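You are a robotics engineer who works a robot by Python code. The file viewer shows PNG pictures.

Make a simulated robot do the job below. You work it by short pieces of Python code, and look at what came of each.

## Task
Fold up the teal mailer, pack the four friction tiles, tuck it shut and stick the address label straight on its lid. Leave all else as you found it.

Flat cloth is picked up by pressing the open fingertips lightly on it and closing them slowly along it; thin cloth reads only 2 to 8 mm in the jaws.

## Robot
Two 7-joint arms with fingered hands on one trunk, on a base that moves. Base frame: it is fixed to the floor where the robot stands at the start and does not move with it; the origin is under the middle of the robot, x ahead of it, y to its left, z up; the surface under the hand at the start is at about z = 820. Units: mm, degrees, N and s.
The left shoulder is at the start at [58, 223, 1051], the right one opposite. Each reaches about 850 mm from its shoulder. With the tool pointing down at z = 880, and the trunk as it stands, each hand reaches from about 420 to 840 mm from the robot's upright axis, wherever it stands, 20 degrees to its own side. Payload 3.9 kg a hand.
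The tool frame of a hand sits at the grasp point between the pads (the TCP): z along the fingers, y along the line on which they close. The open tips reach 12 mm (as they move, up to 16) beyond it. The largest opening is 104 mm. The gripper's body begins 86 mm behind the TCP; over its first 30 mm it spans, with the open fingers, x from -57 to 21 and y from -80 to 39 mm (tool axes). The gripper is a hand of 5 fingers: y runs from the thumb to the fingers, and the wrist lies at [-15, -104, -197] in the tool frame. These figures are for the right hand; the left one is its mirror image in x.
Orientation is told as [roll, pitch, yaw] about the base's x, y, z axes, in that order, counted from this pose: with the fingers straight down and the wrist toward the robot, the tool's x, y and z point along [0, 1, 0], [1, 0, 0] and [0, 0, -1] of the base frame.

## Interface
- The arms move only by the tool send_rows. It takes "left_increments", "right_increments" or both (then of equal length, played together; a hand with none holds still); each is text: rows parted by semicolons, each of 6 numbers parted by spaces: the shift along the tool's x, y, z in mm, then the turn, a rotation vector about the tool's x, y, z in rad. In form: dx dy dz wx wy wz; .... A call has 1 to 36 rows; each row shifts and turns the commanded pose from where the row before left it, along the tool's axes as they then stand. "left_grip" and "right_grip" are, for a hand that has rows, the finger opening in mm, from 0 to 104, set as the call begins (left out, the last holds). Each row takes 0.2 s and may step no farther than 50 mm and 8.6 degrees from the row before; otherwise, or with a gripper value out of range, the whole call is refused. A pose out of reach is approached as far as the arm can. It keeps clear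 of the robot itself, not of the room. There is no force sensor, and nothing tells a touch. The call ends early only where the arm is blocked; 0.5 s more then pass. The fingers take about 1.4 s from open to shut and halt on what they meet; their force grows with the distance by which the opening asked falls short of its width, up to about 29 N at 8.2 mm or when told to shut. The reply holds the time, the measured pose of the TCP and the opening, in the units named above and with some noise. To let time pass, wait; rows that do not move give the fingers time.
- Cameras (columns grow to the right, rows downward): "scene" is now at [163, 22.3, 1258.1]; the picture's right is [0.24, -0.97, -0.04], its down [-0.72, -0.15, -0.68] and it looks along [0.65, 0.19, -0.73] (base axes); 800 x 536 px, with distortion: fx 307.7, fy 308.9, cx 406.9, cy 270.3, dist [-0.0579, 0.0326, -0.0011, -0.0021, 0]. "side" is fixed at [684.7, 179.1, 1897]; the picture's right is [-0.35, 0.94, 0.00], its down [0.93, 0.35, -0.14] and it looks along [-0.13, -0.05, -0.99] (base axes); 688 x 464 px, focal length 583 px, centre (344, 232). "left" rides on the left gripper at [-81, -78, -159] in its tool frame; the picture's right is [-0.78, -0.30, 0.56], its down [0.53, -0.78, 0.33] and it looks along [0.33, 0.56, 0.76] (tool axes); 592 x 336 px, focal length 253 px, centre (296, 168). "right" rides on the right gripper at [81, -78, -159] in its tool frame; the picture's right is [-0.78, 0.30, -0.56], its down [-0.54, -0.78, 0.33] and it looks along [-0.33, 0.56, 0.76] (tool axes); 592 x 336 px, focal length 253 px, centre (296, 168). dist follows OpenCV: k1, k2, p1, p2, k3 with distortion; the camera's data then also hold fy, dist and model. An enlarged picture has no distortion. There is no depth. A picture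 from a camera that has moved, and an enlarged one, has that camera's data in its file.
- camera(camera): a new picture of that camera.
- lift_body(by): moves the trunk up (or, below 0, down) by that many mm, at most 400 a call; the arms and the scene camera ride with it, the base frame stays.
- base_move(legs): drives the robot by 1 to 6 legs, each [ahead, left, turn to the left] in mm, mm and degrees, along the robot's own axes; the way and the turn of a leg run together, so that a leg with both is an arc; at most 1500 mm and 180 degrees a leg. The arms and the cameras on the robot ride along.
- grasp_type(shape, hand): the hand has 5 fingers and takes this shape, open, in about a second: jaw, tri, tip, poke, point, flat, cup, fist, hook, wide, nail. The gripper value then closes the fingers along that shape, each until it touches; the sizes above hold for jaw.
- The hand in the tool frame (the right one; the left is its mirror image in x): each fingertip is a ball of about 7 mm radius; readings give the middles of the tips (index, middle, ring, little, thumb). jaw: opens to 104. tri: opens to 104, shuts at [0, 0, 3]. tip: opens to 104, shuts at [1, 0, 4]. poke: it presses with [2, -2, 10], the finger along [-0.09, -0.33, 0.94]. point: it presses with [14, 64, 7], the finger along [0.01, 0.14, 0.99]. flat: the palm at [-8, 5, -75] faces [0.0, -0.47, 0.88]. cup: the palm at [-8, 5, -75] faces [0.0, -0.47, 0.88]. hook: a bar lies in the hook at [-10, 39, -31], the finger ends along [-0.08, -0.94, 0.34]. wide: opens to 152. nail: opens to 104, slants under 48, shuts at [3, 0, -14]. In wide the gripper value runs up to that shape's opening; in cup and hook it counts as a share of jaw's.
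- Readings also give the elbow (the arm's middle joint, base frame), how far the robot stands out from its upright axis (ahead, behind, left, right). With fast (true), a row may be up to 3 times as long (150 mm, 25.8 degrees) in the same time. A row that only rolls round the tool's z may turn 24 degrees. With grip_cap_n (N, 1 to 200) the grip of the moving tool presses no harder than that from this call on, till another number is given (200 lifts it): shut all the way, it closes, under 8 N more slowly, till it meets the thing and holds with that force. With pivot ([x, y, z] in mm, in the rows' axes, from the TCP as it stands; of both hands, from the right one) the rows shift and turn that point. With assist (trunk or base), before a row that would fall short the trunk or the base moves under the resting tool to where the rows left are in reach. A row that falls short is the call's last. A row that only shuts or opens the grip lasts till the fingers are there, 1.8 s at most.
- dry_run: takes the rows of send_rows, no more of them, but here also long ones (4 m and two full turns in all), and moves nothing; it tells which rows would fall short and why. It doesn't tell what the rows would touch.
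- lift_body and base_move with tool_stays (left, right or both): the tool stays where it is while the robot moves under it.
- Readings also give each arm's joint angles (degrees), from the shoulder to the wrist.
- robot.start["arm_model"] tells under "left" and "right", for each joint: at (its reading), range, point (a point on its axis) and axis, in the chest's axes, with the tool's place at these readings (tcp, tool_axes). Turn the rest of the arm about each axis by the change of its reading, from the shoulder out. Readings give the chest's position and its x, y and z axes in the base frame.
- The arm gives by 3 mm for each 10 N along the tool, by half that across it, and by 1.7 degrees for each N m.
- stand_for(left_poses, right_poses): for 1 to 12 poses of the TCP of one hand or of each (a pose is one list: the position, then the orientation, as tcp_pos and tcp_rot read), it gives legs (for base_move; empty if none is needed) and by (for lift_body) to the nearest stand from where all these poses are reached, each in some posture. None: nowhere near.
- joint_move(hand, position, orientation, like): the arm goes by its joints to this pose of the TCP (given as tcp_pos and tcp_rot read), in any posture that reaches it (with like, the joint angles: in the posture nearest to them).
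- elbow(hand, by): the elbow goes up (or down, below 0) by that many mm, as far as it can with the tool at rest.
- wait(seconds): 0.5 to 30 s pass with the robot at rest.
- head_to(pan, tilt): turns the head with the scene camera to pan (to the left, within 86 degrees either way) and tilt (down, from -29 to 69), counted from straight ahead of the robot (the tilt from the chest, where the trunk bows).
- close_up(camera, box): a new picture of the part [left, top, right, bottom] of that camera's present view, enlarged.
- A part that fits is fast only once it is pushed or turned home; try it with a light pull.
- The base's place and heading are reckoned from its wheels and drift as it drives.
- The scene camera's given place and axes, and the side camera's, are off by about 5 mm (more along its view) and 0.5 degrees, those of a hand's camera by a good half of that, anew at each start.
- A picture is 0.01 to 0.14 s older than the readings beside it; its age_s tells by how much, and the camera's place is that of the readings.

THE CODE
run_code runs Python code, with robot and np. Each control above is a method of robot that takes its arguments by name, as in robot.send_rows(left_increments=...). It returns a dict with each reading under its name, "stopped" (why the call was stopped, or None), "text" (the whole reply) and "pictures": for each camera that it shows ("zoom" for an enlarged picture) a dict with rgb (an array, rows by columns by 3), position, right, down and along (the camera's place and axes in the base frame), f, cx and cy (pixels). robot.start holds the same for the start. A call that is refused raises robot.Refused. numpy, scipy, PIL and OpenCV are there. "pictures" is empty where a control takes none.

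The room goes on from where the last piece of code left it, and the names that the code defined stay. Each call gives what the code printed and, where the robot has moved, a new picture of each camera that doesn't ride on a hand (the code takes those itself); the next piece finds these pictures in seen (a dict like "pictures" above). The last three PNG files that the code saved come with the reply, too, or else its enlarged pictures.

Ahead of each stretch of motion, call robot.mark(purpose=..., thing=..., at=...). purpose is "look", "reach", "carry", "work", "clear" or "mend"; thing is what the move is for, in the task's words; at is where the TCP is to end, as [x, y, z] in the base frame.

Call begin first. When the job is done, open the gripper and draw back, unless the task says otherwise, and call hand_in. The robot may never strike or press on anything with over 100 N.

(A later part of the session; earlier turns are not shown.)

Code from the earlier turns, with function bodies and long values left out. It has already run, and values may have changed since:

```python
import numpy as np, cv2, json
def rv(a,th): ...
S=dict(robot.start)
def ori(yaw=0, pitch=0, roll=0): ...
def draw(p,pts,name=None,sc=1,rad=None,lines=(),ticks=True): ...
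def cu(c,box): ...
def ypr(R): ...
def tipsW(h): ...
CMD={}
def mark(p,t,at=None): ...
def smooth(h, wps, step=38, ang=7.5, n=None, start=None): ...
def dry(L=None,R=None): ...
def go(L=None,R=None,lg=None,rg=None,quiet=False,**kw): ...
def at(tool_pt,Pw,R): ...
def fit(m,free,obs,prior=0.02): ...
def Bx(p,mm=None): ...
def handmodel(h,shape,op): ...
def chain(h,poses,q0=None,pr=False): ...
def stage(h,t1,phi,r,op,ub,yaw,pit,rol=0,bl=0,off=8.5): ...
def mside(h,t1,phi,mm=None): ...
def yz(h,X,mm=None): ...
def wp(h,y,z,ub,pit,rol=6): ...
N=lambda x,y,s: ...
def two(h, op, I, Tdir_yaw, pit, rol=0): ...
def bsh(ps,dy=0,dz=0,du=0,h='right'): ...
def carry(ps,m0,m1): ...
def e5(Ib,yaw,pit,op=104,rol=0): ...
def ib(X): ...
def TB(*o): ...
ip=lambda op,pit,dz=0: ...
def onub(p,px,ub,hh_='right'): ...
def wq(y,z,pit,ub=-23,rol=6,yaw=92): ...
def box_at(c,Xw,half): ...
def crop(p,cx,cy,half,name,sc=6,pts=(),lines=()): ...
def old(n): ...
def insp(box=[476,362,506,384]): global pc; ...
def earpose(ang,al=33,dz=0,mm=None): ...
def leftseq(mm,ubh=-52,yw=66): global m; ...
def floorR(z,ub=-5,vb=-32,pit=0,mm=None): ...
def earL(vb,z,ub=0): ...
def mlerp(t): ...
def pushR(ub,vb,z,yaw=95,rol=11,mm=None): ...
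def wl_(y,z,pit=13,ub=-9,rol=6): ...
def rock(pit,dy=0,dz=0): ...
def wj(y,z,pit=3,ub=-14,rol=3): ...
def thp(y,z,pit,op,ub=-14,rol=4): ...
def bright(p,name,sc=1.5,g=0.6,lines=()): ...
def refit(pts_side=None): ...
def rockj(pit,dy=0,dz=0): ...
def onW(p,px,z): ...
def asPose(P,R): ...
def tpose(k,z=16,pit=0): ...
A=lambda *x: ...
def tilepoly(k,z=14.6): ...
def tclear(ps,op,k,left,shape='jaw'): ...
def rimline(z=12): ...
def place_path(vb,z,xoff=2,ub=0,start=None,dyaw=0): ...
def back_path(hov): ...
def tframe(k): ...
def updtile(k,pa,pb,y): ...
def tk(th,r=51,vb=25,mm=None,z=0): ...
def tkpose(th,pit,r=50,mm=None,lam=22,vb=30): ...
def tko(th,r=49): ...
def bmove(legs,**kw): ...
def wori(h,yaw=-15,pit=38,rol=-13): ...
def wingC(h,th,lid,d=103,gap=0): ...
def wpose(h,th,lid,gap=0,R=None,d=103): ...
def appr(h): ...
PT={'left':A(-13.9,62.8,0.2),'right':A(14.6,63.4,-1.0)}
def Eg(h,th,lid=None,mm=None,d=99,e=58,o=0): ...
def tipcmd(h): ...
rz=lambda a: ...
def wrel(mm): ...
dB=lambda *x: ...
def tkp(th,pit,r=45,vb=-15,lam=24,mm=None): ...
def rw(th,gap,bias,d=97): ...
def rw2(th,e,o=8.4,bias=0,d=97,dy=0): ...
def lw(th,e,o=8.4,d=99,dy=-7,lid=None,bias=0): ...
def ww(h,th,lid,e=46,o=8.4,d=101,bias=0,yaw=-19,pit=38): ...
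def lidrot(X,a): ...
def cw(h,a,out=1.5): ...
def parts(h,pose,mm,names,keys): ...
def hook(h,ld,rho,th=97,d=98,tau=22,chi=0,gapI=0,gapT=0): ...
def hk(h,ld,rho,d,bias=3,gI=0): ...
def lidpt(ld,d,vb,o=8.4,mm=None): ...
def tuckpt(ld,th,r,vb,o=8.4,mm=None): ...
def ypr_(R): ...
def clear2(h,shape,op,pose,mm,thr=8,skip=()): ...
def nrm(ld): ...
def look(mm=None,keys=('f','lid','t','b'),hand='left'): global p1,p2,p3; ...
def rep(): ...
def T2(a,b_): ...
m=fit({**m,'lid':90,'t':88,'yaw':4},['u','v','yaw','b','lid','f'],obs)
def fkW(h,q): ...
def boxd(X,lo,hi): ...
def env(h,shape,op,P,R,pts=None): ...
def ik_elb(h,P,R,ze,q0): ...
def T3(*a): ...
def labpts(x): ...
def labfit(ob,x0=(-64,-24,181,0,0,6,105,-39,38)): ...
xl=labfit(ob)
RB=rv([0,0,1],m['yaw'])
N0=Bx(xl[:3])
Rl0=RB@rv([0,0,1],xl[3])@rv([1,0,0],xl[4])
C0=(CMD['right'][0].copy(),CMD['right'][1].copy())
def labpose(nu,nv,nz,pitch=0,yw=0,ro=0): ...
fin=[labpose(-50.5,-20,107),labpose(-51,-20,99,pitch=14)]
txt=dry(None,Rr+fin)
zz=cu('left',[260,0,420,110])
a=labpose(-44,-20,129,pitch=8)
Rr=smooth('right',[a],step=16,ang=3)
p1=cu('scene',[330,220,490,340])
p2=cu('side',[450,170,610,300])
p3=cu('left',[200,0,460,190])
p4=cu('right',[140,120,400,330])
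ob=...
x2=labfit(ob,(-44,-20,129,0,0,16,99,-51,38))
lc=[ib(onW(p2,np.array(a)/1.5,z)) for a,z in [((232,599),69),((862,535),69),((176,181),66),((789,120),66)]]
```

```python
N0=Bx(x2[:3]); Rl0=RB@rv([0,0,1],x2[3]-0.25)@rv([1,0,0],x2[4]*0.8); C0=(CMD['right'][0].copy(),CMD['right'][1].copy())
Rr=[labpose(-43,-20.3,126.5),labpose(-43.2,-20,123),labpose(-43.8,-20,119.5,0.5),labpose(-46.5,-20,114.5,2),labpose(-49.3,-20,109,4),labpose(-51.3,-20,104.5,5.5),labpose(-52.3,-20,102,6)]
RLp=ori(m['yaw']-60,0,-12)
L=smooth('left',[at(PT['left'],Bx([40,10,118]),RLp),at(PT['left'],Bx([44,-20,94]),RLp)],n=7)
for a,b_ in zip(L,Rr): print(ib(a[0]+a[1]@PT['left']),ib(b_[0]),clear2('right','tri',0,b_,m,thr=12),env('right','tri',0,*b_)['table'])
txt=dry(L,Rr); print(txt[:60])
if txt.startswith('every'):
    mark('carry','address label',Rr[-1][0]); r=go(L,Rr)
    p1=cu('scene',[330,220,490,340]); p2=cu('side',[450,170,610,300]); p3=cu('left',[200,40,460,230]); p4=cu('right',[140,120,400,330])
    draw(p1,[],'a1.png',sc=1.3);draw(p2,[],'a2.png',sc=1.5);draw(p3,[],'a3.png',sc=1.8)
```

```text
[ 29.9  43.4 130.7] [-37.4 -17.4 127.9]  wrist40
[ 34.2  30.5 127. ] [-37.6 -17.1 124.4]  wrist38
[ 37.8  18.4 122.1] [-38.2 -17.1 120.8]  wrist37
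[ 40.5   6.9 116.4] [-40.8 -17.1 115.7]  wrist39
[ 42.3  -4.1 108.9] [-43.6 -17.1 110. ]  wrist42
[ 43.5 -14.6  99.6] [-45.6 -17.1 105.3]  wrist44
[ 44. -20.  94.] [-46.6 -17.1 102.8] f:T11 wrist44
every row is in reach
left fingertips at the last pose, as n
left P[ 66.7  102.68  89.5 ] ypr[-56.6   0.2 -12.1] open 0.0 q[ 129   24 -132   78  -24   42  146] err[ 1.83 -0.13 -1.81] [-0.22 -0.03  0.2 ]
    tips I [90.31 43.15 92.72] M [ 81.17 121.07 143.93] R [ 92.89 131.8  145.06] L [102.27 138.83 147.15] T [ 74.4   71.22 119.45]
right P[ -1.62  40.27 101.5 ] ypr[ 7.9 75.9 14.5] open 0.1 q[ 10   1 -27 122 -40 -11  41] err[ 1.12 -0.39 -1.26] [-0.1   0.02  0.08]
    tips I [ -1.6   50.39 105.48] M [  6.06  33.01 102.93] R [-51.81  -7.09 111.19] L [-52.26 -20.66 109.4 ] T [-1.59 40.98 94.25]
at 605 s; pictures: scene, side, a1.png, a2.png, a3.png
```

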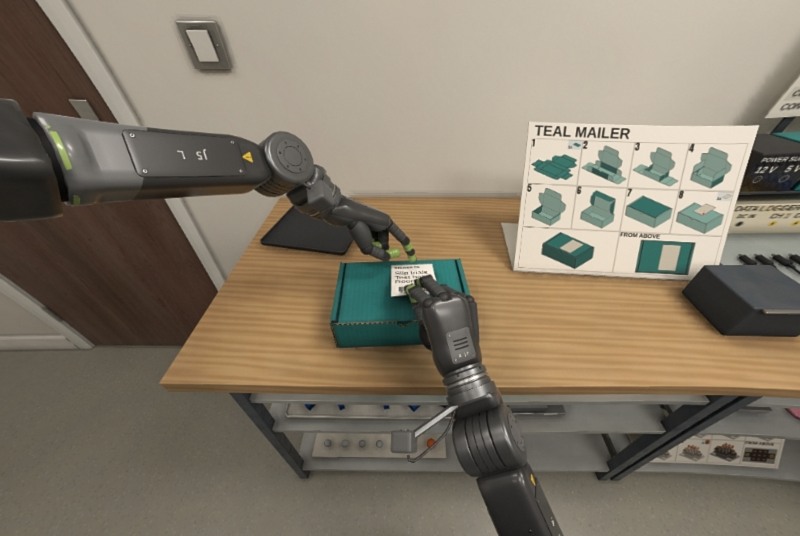

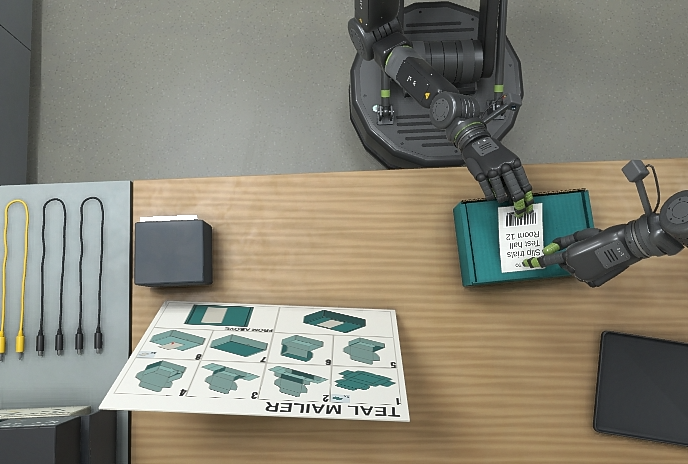

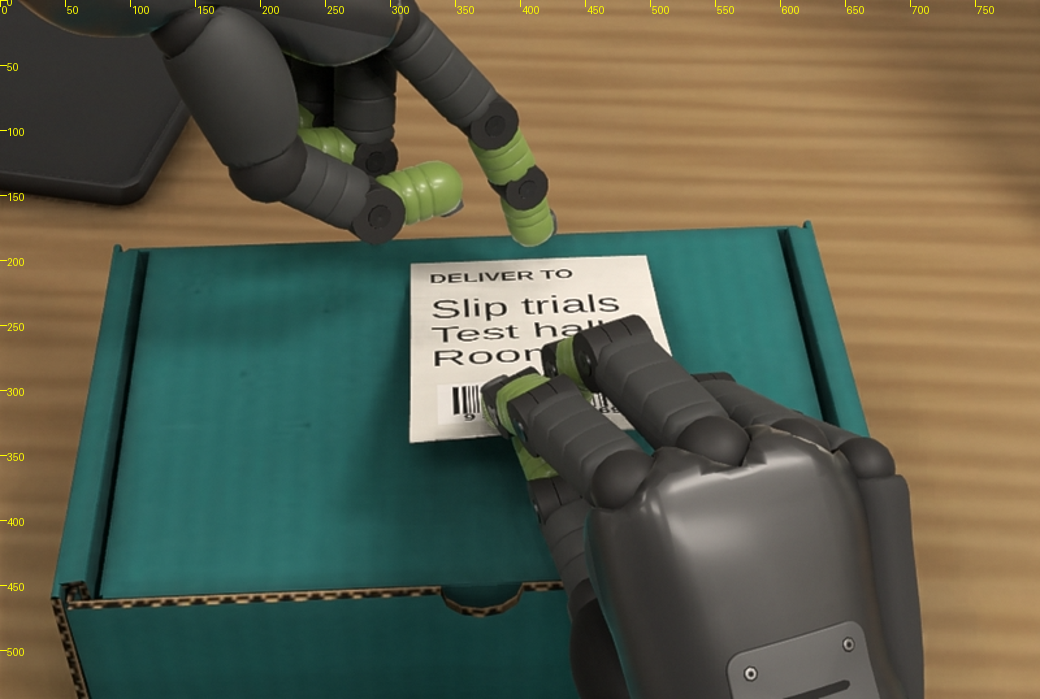

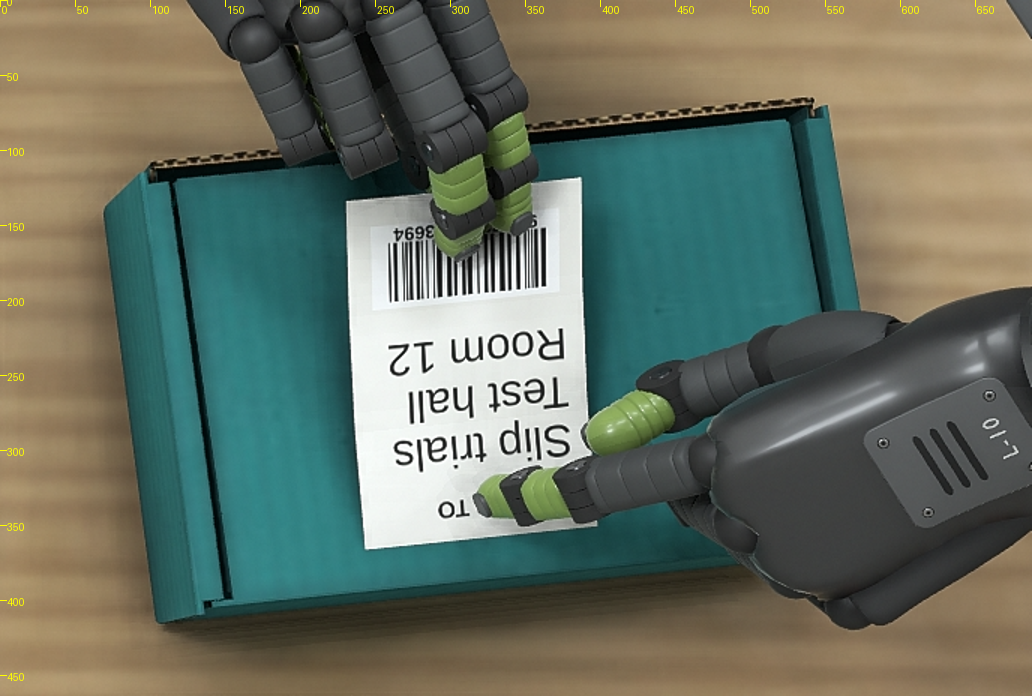

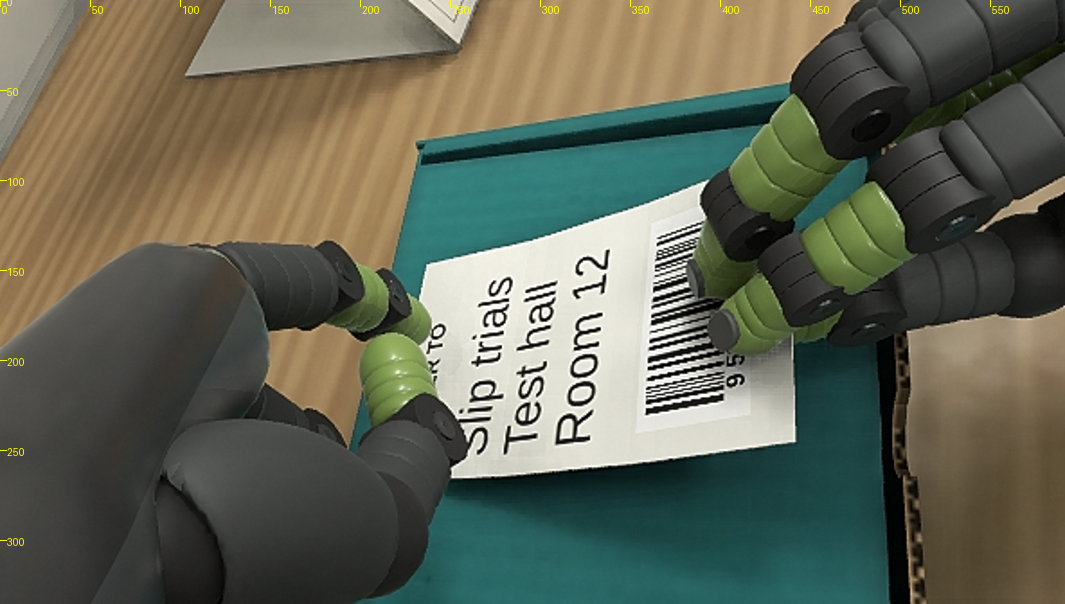

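```python
print('far edge',[ib(onW(p2,np.array(a)/1.5,69.8)) for a in ((365,549),(597,525))],'left I',ib(tipsW('left')[0]))
L=[at(PT['left'],Bx([u_,-19.5,z_]),RLp) for u_,z_ in ((46,89),(48,82),(48.5,77),(48.5,73.5),(48.5,71.5),(48.5,71.5))]
mark('work','address label (press its far end on the lid)',L[-1][0]); r=go(L)
print(ib(tipsW('left')[0]))
p1=cu('scene',[330,220,490,340]); p2=cu('side',[450,170,610,300]); p3=cu('left',[200,40,460,230])
draw(p1,[],'a1.png',sc=1.3);draw(p2,[],'a2.png',sc=1.5);draw(p3,[],'a3.png',sc=1.8)
```

```text
far edge [array([ 56.2, -57.3,  69.8]), array([55.7, 18.7, 69.8])] left I [ 46.5 -19.8  92.7]
left P[ 70.15 103.4   70.7 ] ypr[-56.7   0.9 -12.2] open 0.0 q[ 126   24 -131   77  -24   40  144] err[ 0.81 -0.16  1.89] [-0.86 -0.33  0.1 ]
    tips I [92.85 42.52 74.92] M [ 84.37 122.37 125.  ] R [ 96.1  133.09 126.07] L [105.48 140.13 128.13] T [ 77.63  72.27 101.04]
[ 49.  -20.5  74.9]
at 607 s; pictures: scene, side, a1.png, a2.png, a3.png
```

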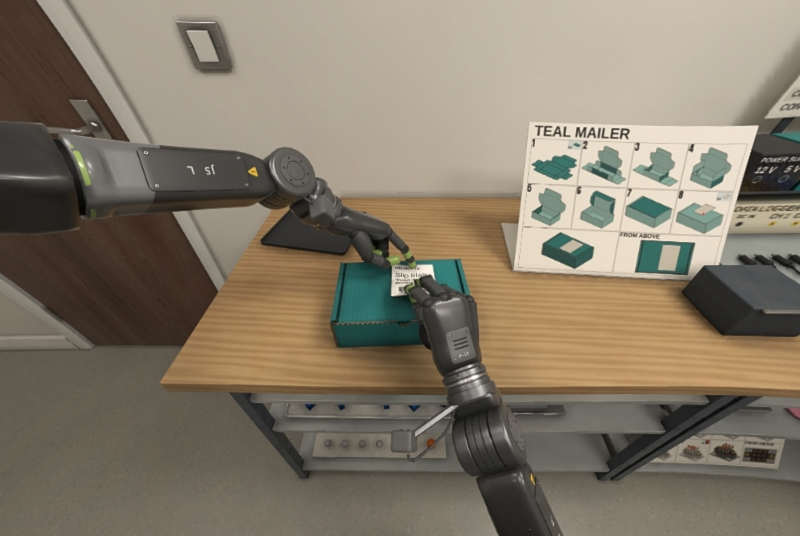

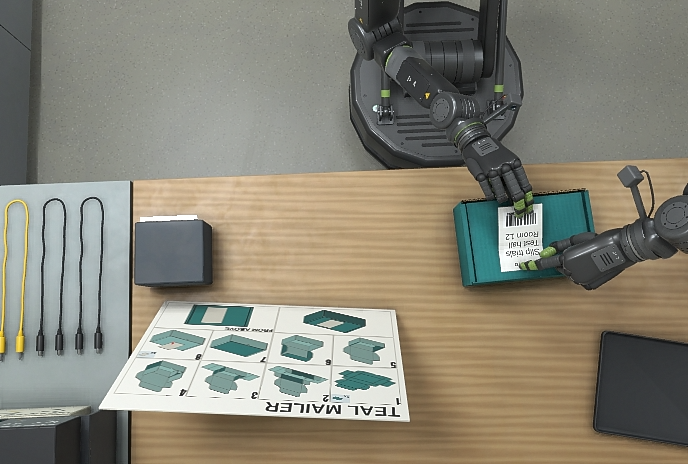

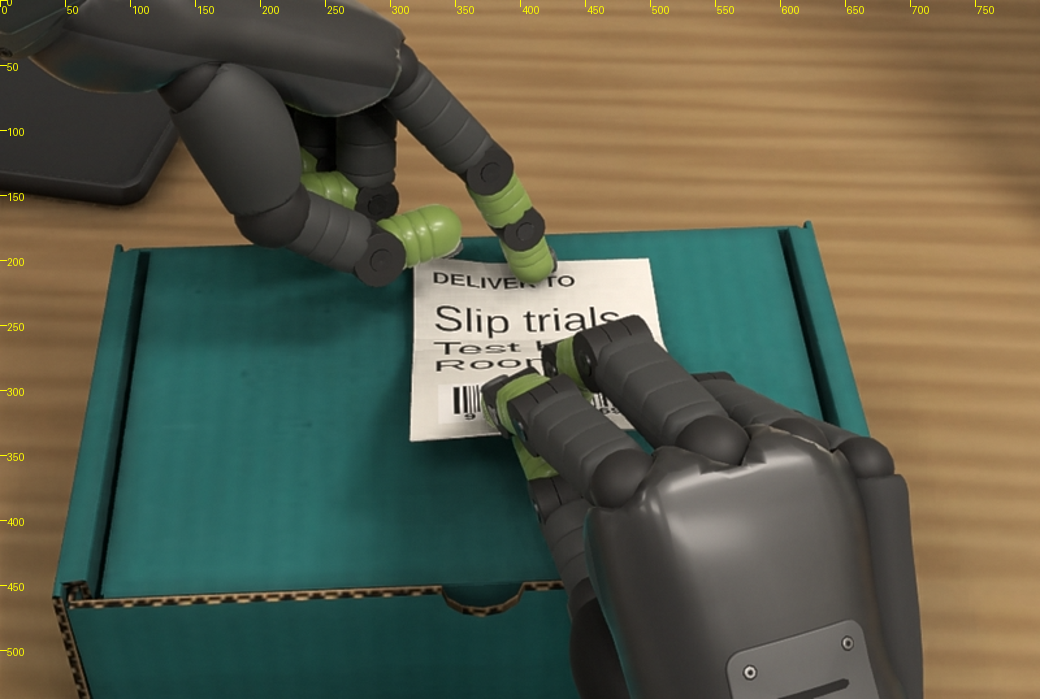

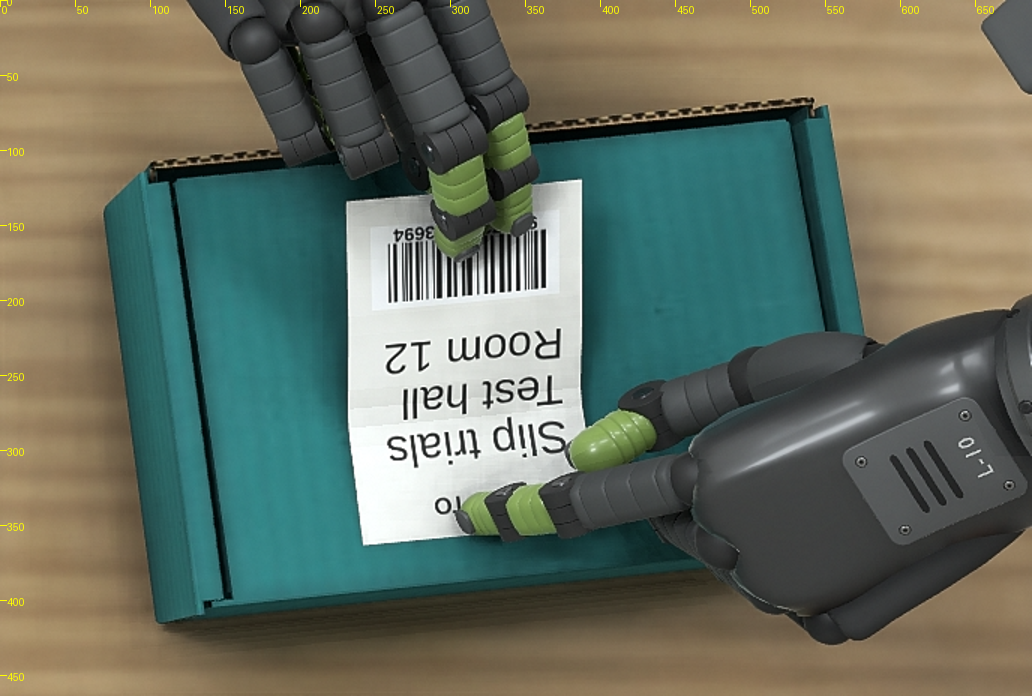

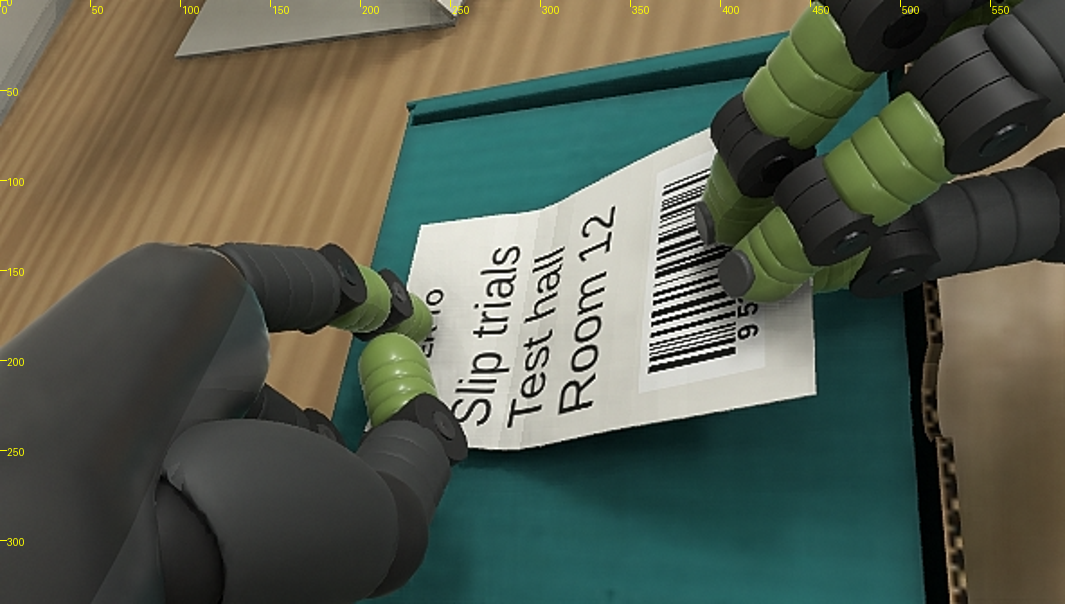

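```python
z1=cu('scene',[380,255,450,302]); z2=cu('side',[485,205,565,285])
draw(z1,[],'a1.png',sc=1.3);draw(z2,[],'a2.png',sc=1.6)
```

```text
at 607 s; pictures: a1.png, a2.png
```

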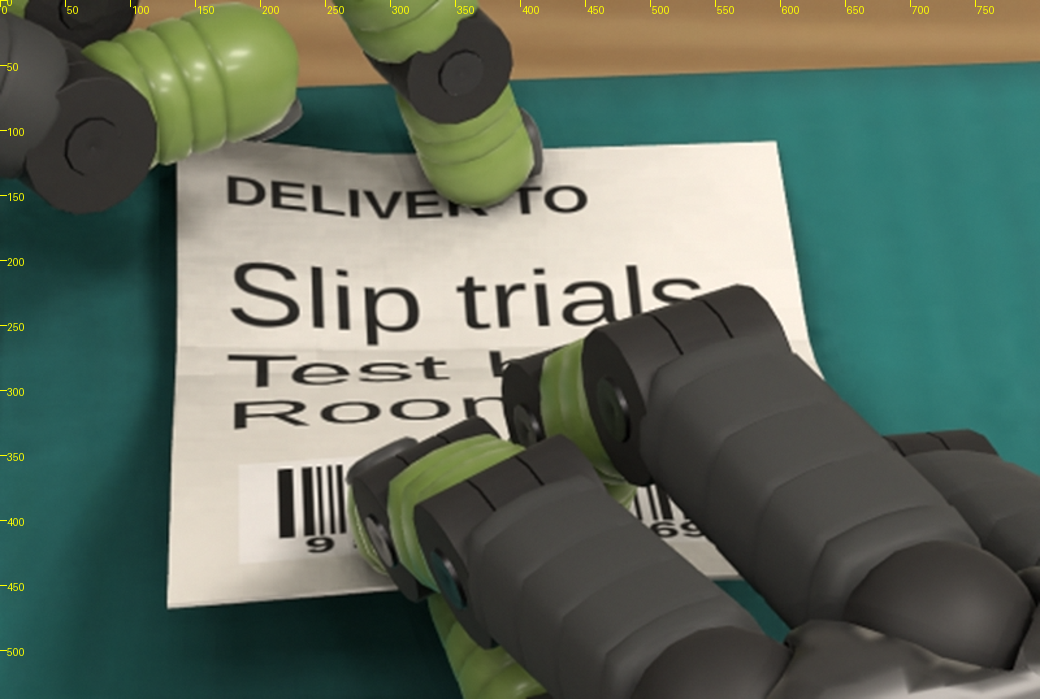

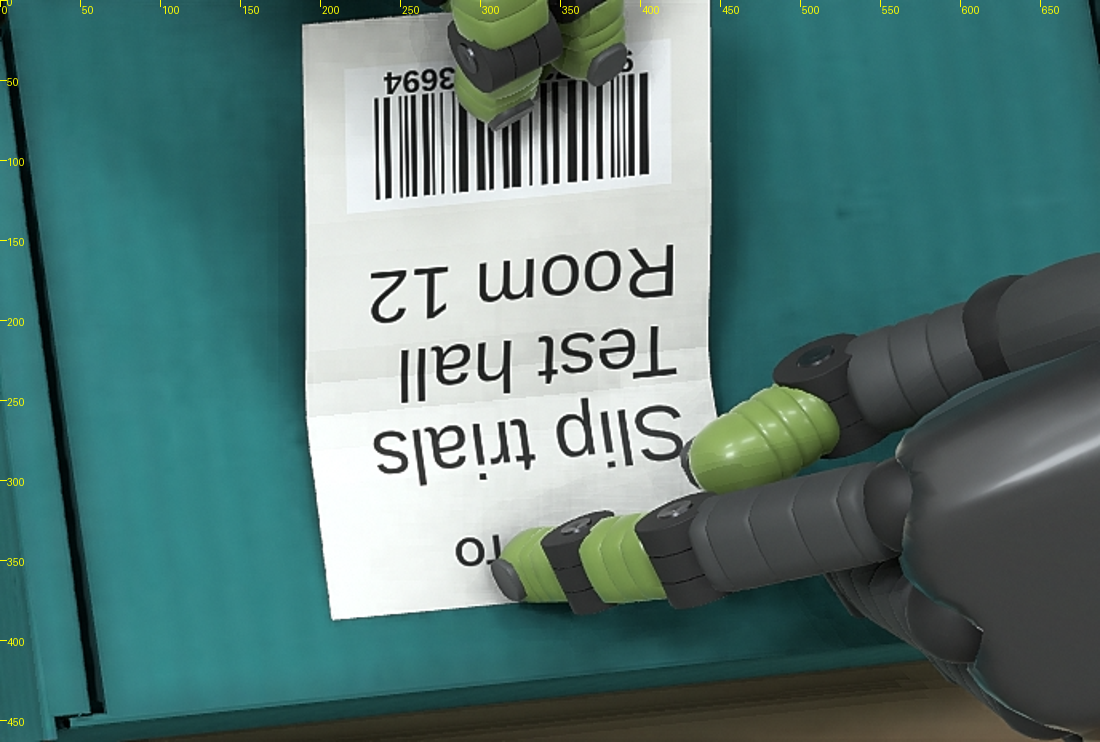

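```python
P0,R0=CMD['right']
mark('clear','address label',P0+dB(-55,-6,6))
r=go(None,[(P0,R0)],rg=12)
Rr=[(P0+dB(*d_),R0) for d_ in ((-4,0,0),(-13,0,0),(-26,0,0.5),(-41,-2,2),(-52,-5,5),(-56,-6,6))]
for ps in Rr: print(clear2('right','tri',12,ps,m,thr=12))
r=go(None,Rr)
p1=cu('scene',[350,235,480,335]); p2=cu('side',[450,170,610,300]); p3=cu('left',[200,40,460,230])
draw(p1,[],'a1.png',sc=1.3);draw(p2,[],'a2.png',sc=1.5);draw(p3,[],'a3.png',sc=1.8)
```

```text
right P[ -1.23  40.43 101.6 ] ypr[ 7.9 76.  14.5] open 12.6 q[ 10   1 -27 122 -40 -11  41] err[ 1.51 -0.23 -1.16] [-0.09 -0.08  0.08]
    tips I [  0.94  50.04 113.41] M [  8.95  34.41 112.9 ] R [-43.93  -4.23 106.26] L [-44.65 -17.38 106.27] T [-2.78 40.68 84.97]
f:T8 lid:T10 t:T10
f:T8 lid:T11 t:T11
f:T11



right P[-55.67  31.43 107.5 ] ypr[ 7.9 76.  14.5] open 12.6 q[  1   2 -30 132 -42 -12  39] err[ 2.64 -0.12 -1.26] [-0.09 -0.08  0.08]
    tips I [-53.5   41.04 119.31] M [-45.49  25.4  118.8 ] R [-98.37 -13.24 112.16] L [-99.09 -26.38 112.17] T [-56.88  31.94  93.87]
at 611 s; pictures: scene, side, a1.png, a2.png, a3.png
```

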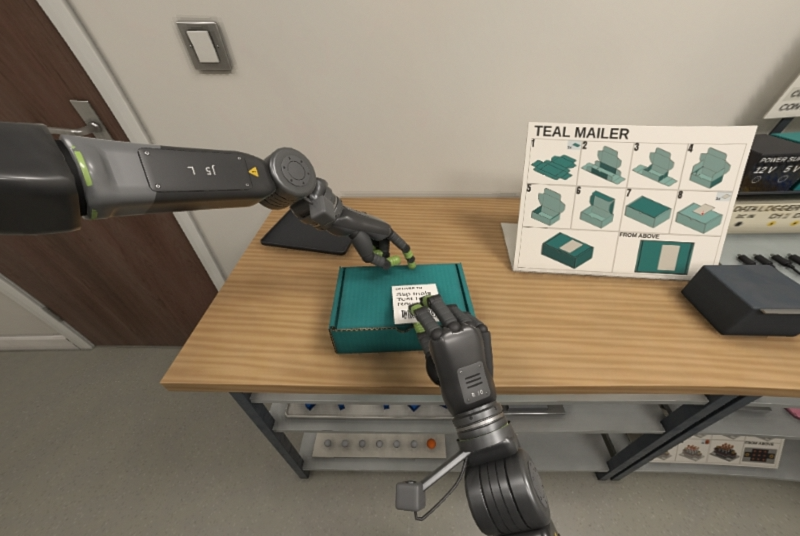

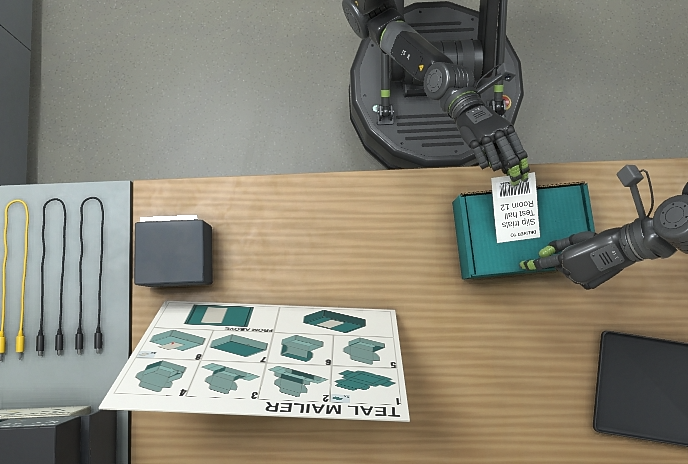

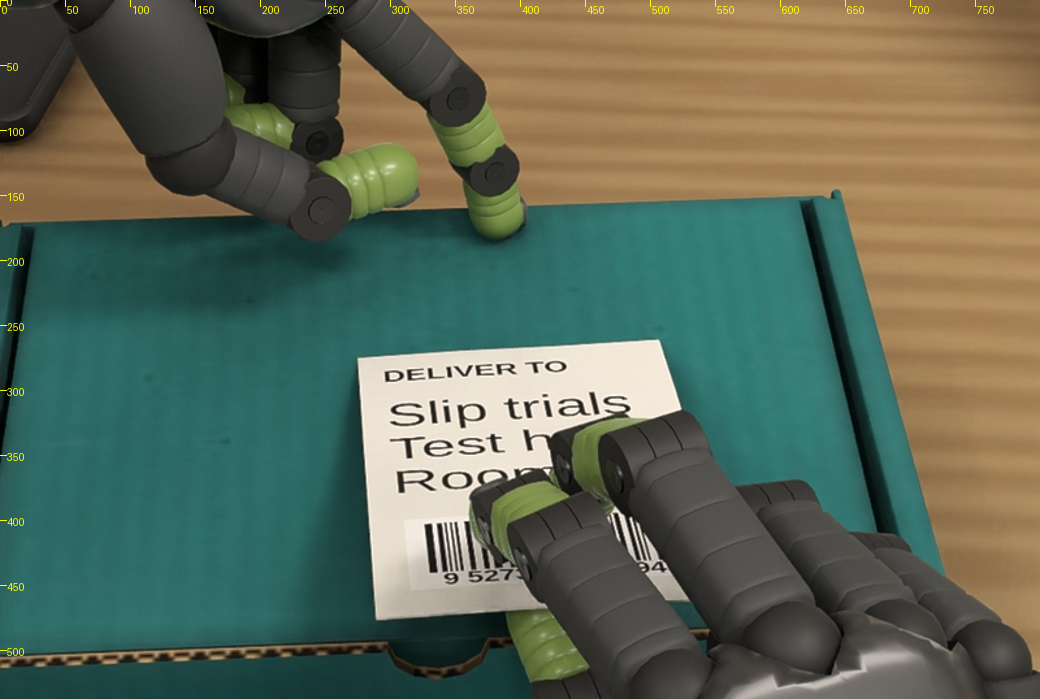

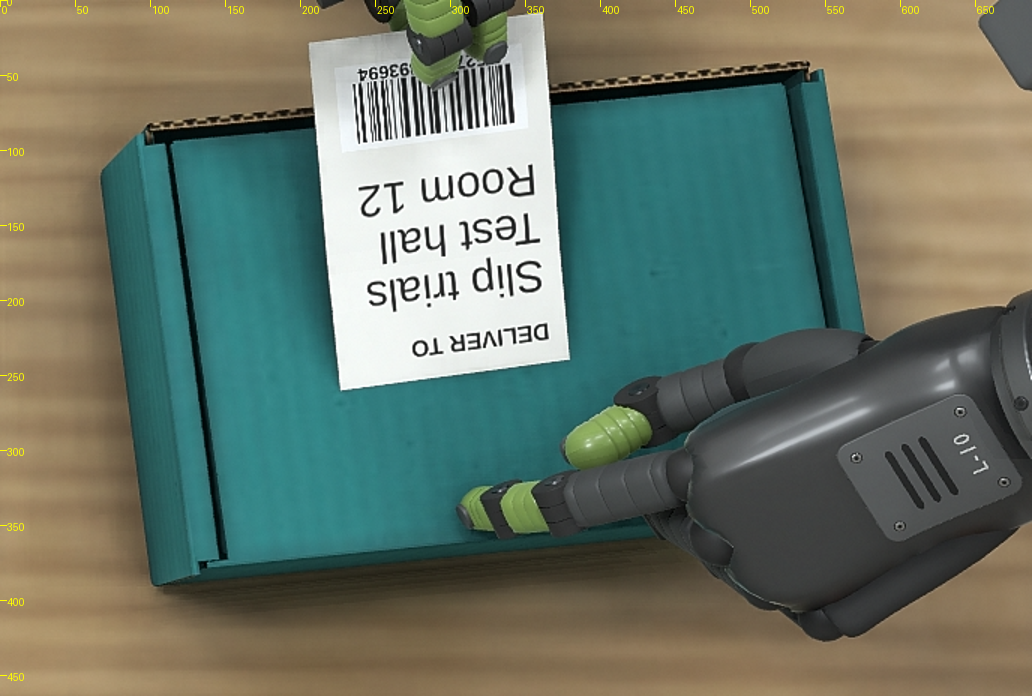

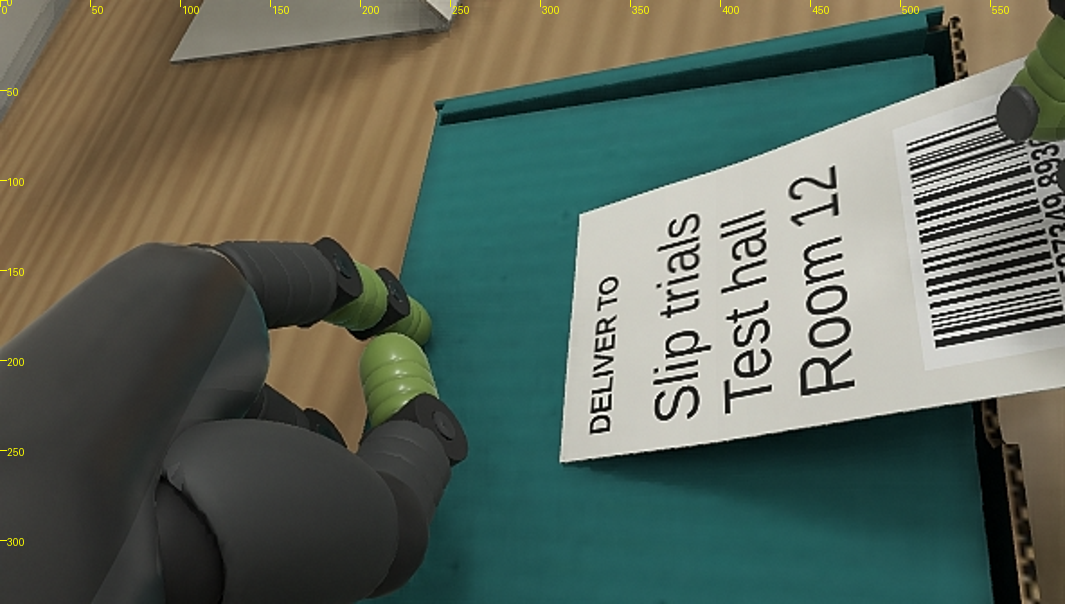

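```python
z1=cu('right',[215,150,345,260]); z2=cu('left',[330,40,592,230]); z3=cu('scene',[385,278,455,345])
bright(z1,'a1.png',sc=1.7,g=0.6);bright(z2,'a2.png',sc=1.7,g=0.9);bright(z3,'a3.png',sc=1.3,g=0.9)
print(r['text'])
```

```text
clock: 611.2
left_tcp_pos: [451.2, 492.4, 891.3]
left_tcp_rot: [-12.1, -0.9, -34.2]
left_opening: 96.0
left_shape: point
left_fingertips: [[-13.5, 61.4, -0.1], [10.3, -7.2, -57.9], [25.4, -9.7, -62.3], [36.4, -10.4, -66.8], [-16.9, 30.6, -26.9]]
left_joint angles: [126.3, 24.1, -131.3, 77.2, -23.9, 40.5, 144.3]
left_elbow: [110.4, 657.3, 1177.9]
right_tcp_pos: [363.6, 380.6, 927.8]
right_tcp_rot: [14.5, -76.0, 30.7]
right_opening: 12.6
right_shape: tri
right_fingertips: [[8.8, 12.3, 2.8], [-8.7, 13.2, 4.2], [-25.1, -7.2, -56.2], [-37.0, -7.8, -61.8], [0.1, -13.5, 2.3]]
right_joint angles: [1.4, 2.5, -29.5, 131.5, -41.5, -12.2, 39.0]
right_elbow: [55.1, 13.5, 721.7]
right joints allow a turn about the tool's z of: [0.0, -200.0]
trunk travel left (down, up): [-174.0, 217.0]
robot x, y, heading: [-63.1, 212.0, 23.3]
stands out: [662.0, 424.0, 424.0, 299.0]
chest position: [-44.6, 217.0, 1056.2]
chest axes: [[0.9058, 0.3892, -0.1672], [-0.3949, 0.9187, -0.0004], [0.1535, 0.0664, 0.9859]]
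head pan, tilt: [0.1, 32.0]
at 611 s; pictures: a1.png, a2.png, a3.png
```

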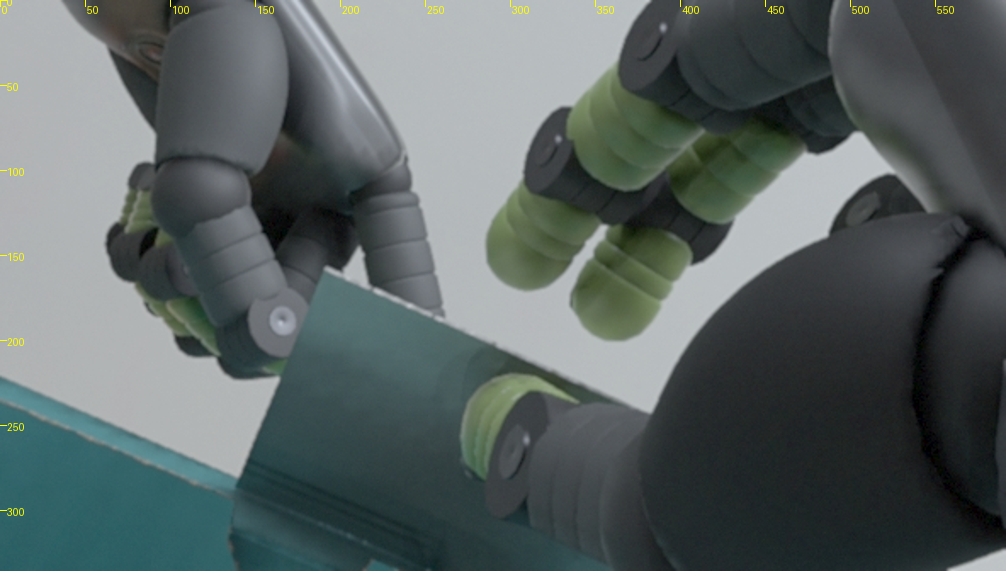

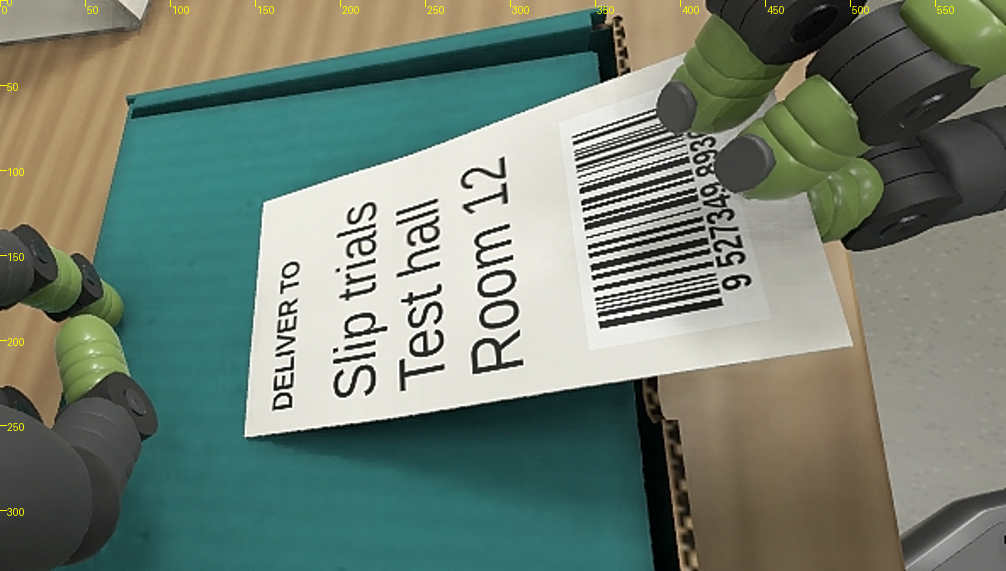

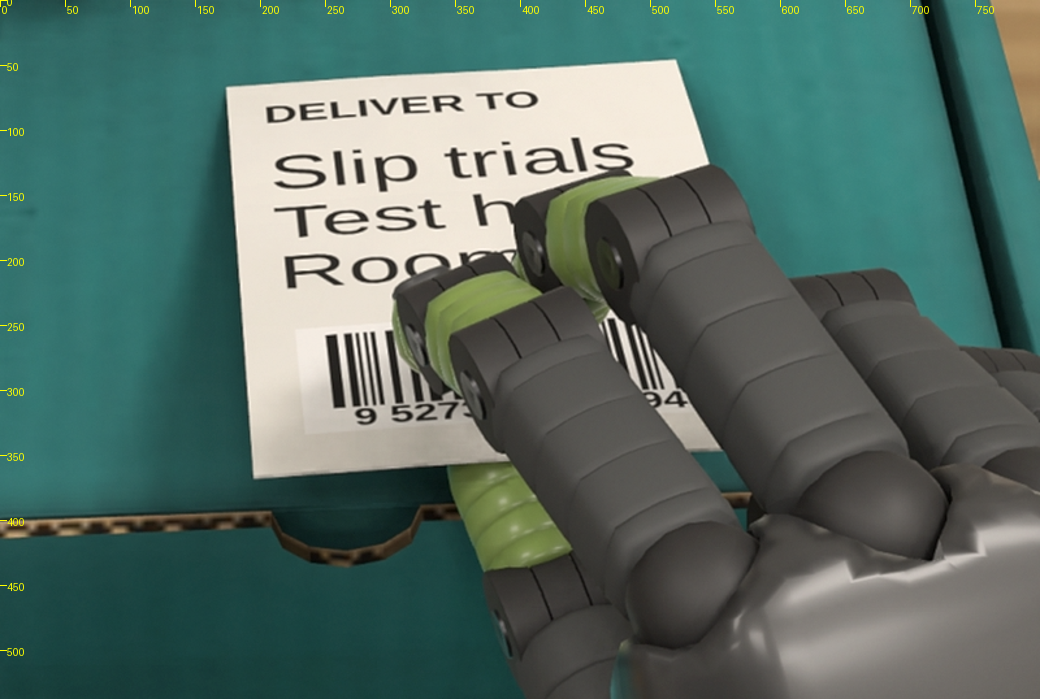

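```python
obs=[(p2,'lid',(140,-102),(227/1.5,559/1.5)),(p2,'lid',(279,-102),(174/1.5,143/1.5)),(p2,'lid',(279,102),(785/1.5,84/1.5)),(p1,'lid',(140,102),(33/1.3,227/1.3)),(p1,'lid',(140,-102),(800/1.3,200/1.3))]
mold=dict(m); m=fit(m,['u','v','yaw'],obs)
print([ib(onW(p2,np.array(a)/1.5,z)) for a,z in [((227,559),69),((174,143),66),((785,84),66)]])
ob=[('FL',p2,(570,359),1.5),('FR',p2,(341,390),1.5),('NL',p2,(543,13),1.5),('NR',p2,(309,43),1.5),('FL',p1,(358,358),1.3),('FR',p1,(659,340),1.3),('NL',p1,(376,620),1.3),('FL',z2,(245,437),1.7),('FR',z2,(263,203),1.7),('NL',z2,(853,346),1.7)]
x3=labfit(ob,(-95,-25,101,0,0,17,108,-32,38)); print({k:ib(v) for k,v in labpts(x3).items()})
print('thumb',ib(tipsW('right')[4]),'left I',ib(tipsW('left')[0]))
```

```text
{'u': 30.2, 'v': 60.0, 'yaw': 3.0} res [0.42 0.31 0.87 1.02 1.81]
[array([  68. , -102.2,   69. ]), array([ -70.4, -101.9,   66. ]), array([-71.5, 102.7,  66. ])]
u v z yaw roll a1 fx fz hw [-93.2 -25.6 102.2   2.3   0.3  17.  108.8 -32.2  37.7] res [0.8 0.4 0.8 0.6 0.7 0.7 0.5 0.6 1.2 1.9]
{'NL': array([-94.7,  12. , 102.3]), 'NR': array([-91.7, -63.3, 102. ]), 'CL': array([-59.3,  13.5,  91.5]), 'CR': array([-56.3, -61.9,  91.1]), 'FL': array([14.1, 16.5, 70.2]), 'FR': array([ 17. , -58.9,  69.8])}
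thumb [-88.4 -23.5  93.9] left I [ 59.5 -21.2  74.9]
at 611 s; pictures: none, as the robot has not moved
```

```python
RB=rv([0,0,1],m['yaw'])
N0=Bx([-92,-25.6,108]); Rl0=RB@rv([0,0,1],2.1)@rv([1,0,0],0.3); C0=(CMD['right'][0].copy(),CMD['right'][1].copy())
Rr=smooth('right',[labpose(-86,-25,126,-5),labpose(-66,-22,133,-6),labpose(-43.5,-20,129,-6)],step=13,ang=3)
RLp=ori(m['yaw']-78,0,-10)
tl=tipcmd('left')
L=smooth('left',[at(PT['left'],tl+[0,0,22],CMD['left'][1]),at(PT['left'],Bx([46,8,122]),ori(m['yaw']-72,0,-11)),at(PT['left'],Bx([40,28,124]),RLp)],n=len(Rr))
print(len(Rr),len(L))
lay=[labpose(-50,-20,109,-2),labpose(-54,-20,98,4),labpose(-52.8,-20,93.3,11),labpose(-47.9,-20,93.8,24)]
prs=[at(PT['left'],Bx(p_),RLp) for p_ in ((36,-20,70),(36,-45,70),(-2,-45,70),(-8,-20,68))]
for (P,R),(qq,e) in zip(lay,chain('right',Rr+lay)[-4:]): print(ib(P),qq.round(),round(e,1),clear2('right','tri',0,(P,R),m,thr=12))
for (P,R),(qq,e) in zip(prs,chain('left',L+prs)[-4:]): print(ib(P),qq.round(),round(e,1),clear2('left','point',0,(P,R),m,thr=12))
def hh(pl,pr,op=0):
    n1,C1,r1=handmodel('left','point',0); n2,C2,r2=handmodel('right','tri',op); X1=C1@pl[1].T+pl[0]; X2=C2@pr[1].T+pr[0]
    D=np.linalg.norm(X1[:,None]-X2[None],axis=2)-r1[:,None]-r2[None]; i,j=np.unravel_index(D.argmin(),D.shape); return f"{n1[i]}-{n2[j]} {D.min():.0f}"
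print([hh(p_,lay[-1]) for p_ in prs],hh(prs[-1],lay[-1],12))
print(dry(L+prs,Rr+lay)[:100])
```

```text
7 7
[-47.8 -18.3 109.8] [  7.  -3. -27. 124. -43.  -9.  39.] 0.0 
[-51.8 -18.3  98.6] [  8.   0. -30. 126. -39. -19.  37.] 0.0 f:T9 lid:T11 t:T11
[-50.5 -18.3  93.6] [ 12.   3. -33. 129. -32. -31.  35.] 0.0 f:T7 lid:T8 t:T8
[-45.6 -18.3  93.6] [ 20.   1. -33. 132. -20. -53.  29.] 0.0 lid:T9
[36.4 44.3 67.8] [ 121.   22. -125.   67.  -24.   56.  127.] 0.0 lid:I-6
[36.4 19.3 67.8] [ 120.   19. -125.   66.  -23.   55.  128.] 0.0 lid:I-6
[-1.6 19.3 67.8] [ 124.   23. -127.   79.  -25.   48.  132.] 0.0 lid:I-5
[-7.6 44.3 65.8] [ 125.   27. -128.   82.  -25.   48.  131.] 0.0 lid:I-7
['T-I 58', 'T-I 50', 'T-I 14', 'I-M 18'] I-M 16
every row is in reach
left fingertips at the last pose, as now bent (base frame): [[433.0, 419.0, 88
at 611 s; pictures: scene, side
```

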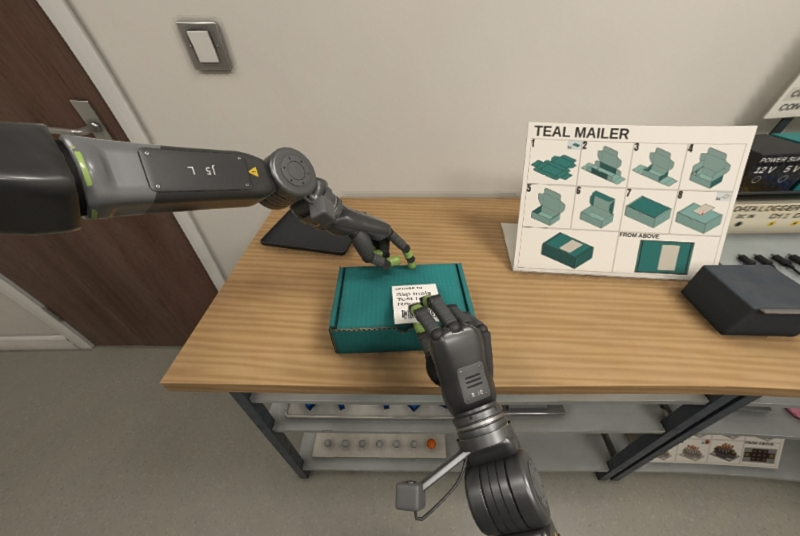

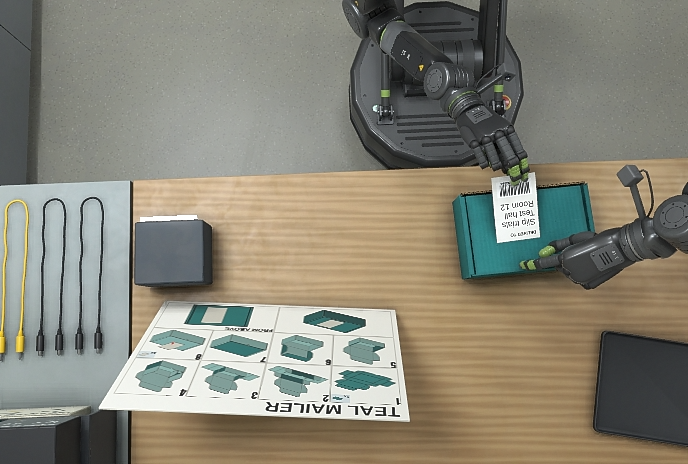

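```python
mark('mend','address label',Rr[-1][0])
r=go(None,[CMD['right']],rg=0,grip_cap_n=4)
print(S['right_opening'])
r=go(L,Rr)
p1=cu('scene',[330,220,490,340]); p2=cu('side',[450,170,610,300]); p3=cu('left',[200,0,460,190]); p4=cu('right',[140,120,400,330])
draw(p1,[],'a1.png',sc=1.3);draw(p2,[],'a2.png',sc=1.5);draw(p3,[],'a3.png',sc=1.8)
```

```text
right P[-55.5   31.57 107.7 ] ypr[ 7.9 76.  14.6] open 0.0 q[  1   2 -30 132 -42 -12  39] err[ 2.81  0.03 -1.06] [-0.06 -0.07  0.18]
    tips I [-55.02  41.59 112.91] M [-47.51  25.4  111.19] R [-100.44  -13.34  112.2 ] L [-101.22  -26.2   112.31] T [-54.47  32.68 100.61]
0.0
left P[ 64.8  154.67 122.  ] ypr[-74.8   0.3  -9.9] open 96.0 q[ 126   28 -125   67  -24   63  126] err[-0.88  0.41  0.22] [-0.26 -0.17  0.2 ]
    tips I [ 67.77  91.25 124.32] M [ 82.24 167.17 177.23] R [ 96.66 173.69 178.95] L [107.68 177.42 181.49] T [ 61.18 122.14 151.56]
right P[ -8.22  39.03 127.4 ] ypr[10.7 81.7  9.3] open 0.0 q[  9  -3 -26 123 -50  -6  45] err[ 1.98 -0.57 -2.58] [-0.28  0.15 -0.13]
    tips I [ -6.93  49.17 131.89] M [ -1.08  33.12 131.08] R [-58.93  -6.1  130.23] L [-59.88 -18.99 129.81] T [ -6.43  40.07 120.45]
at 614 s; pictures: scene, side, a1.png, a2.png, a3.png
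```

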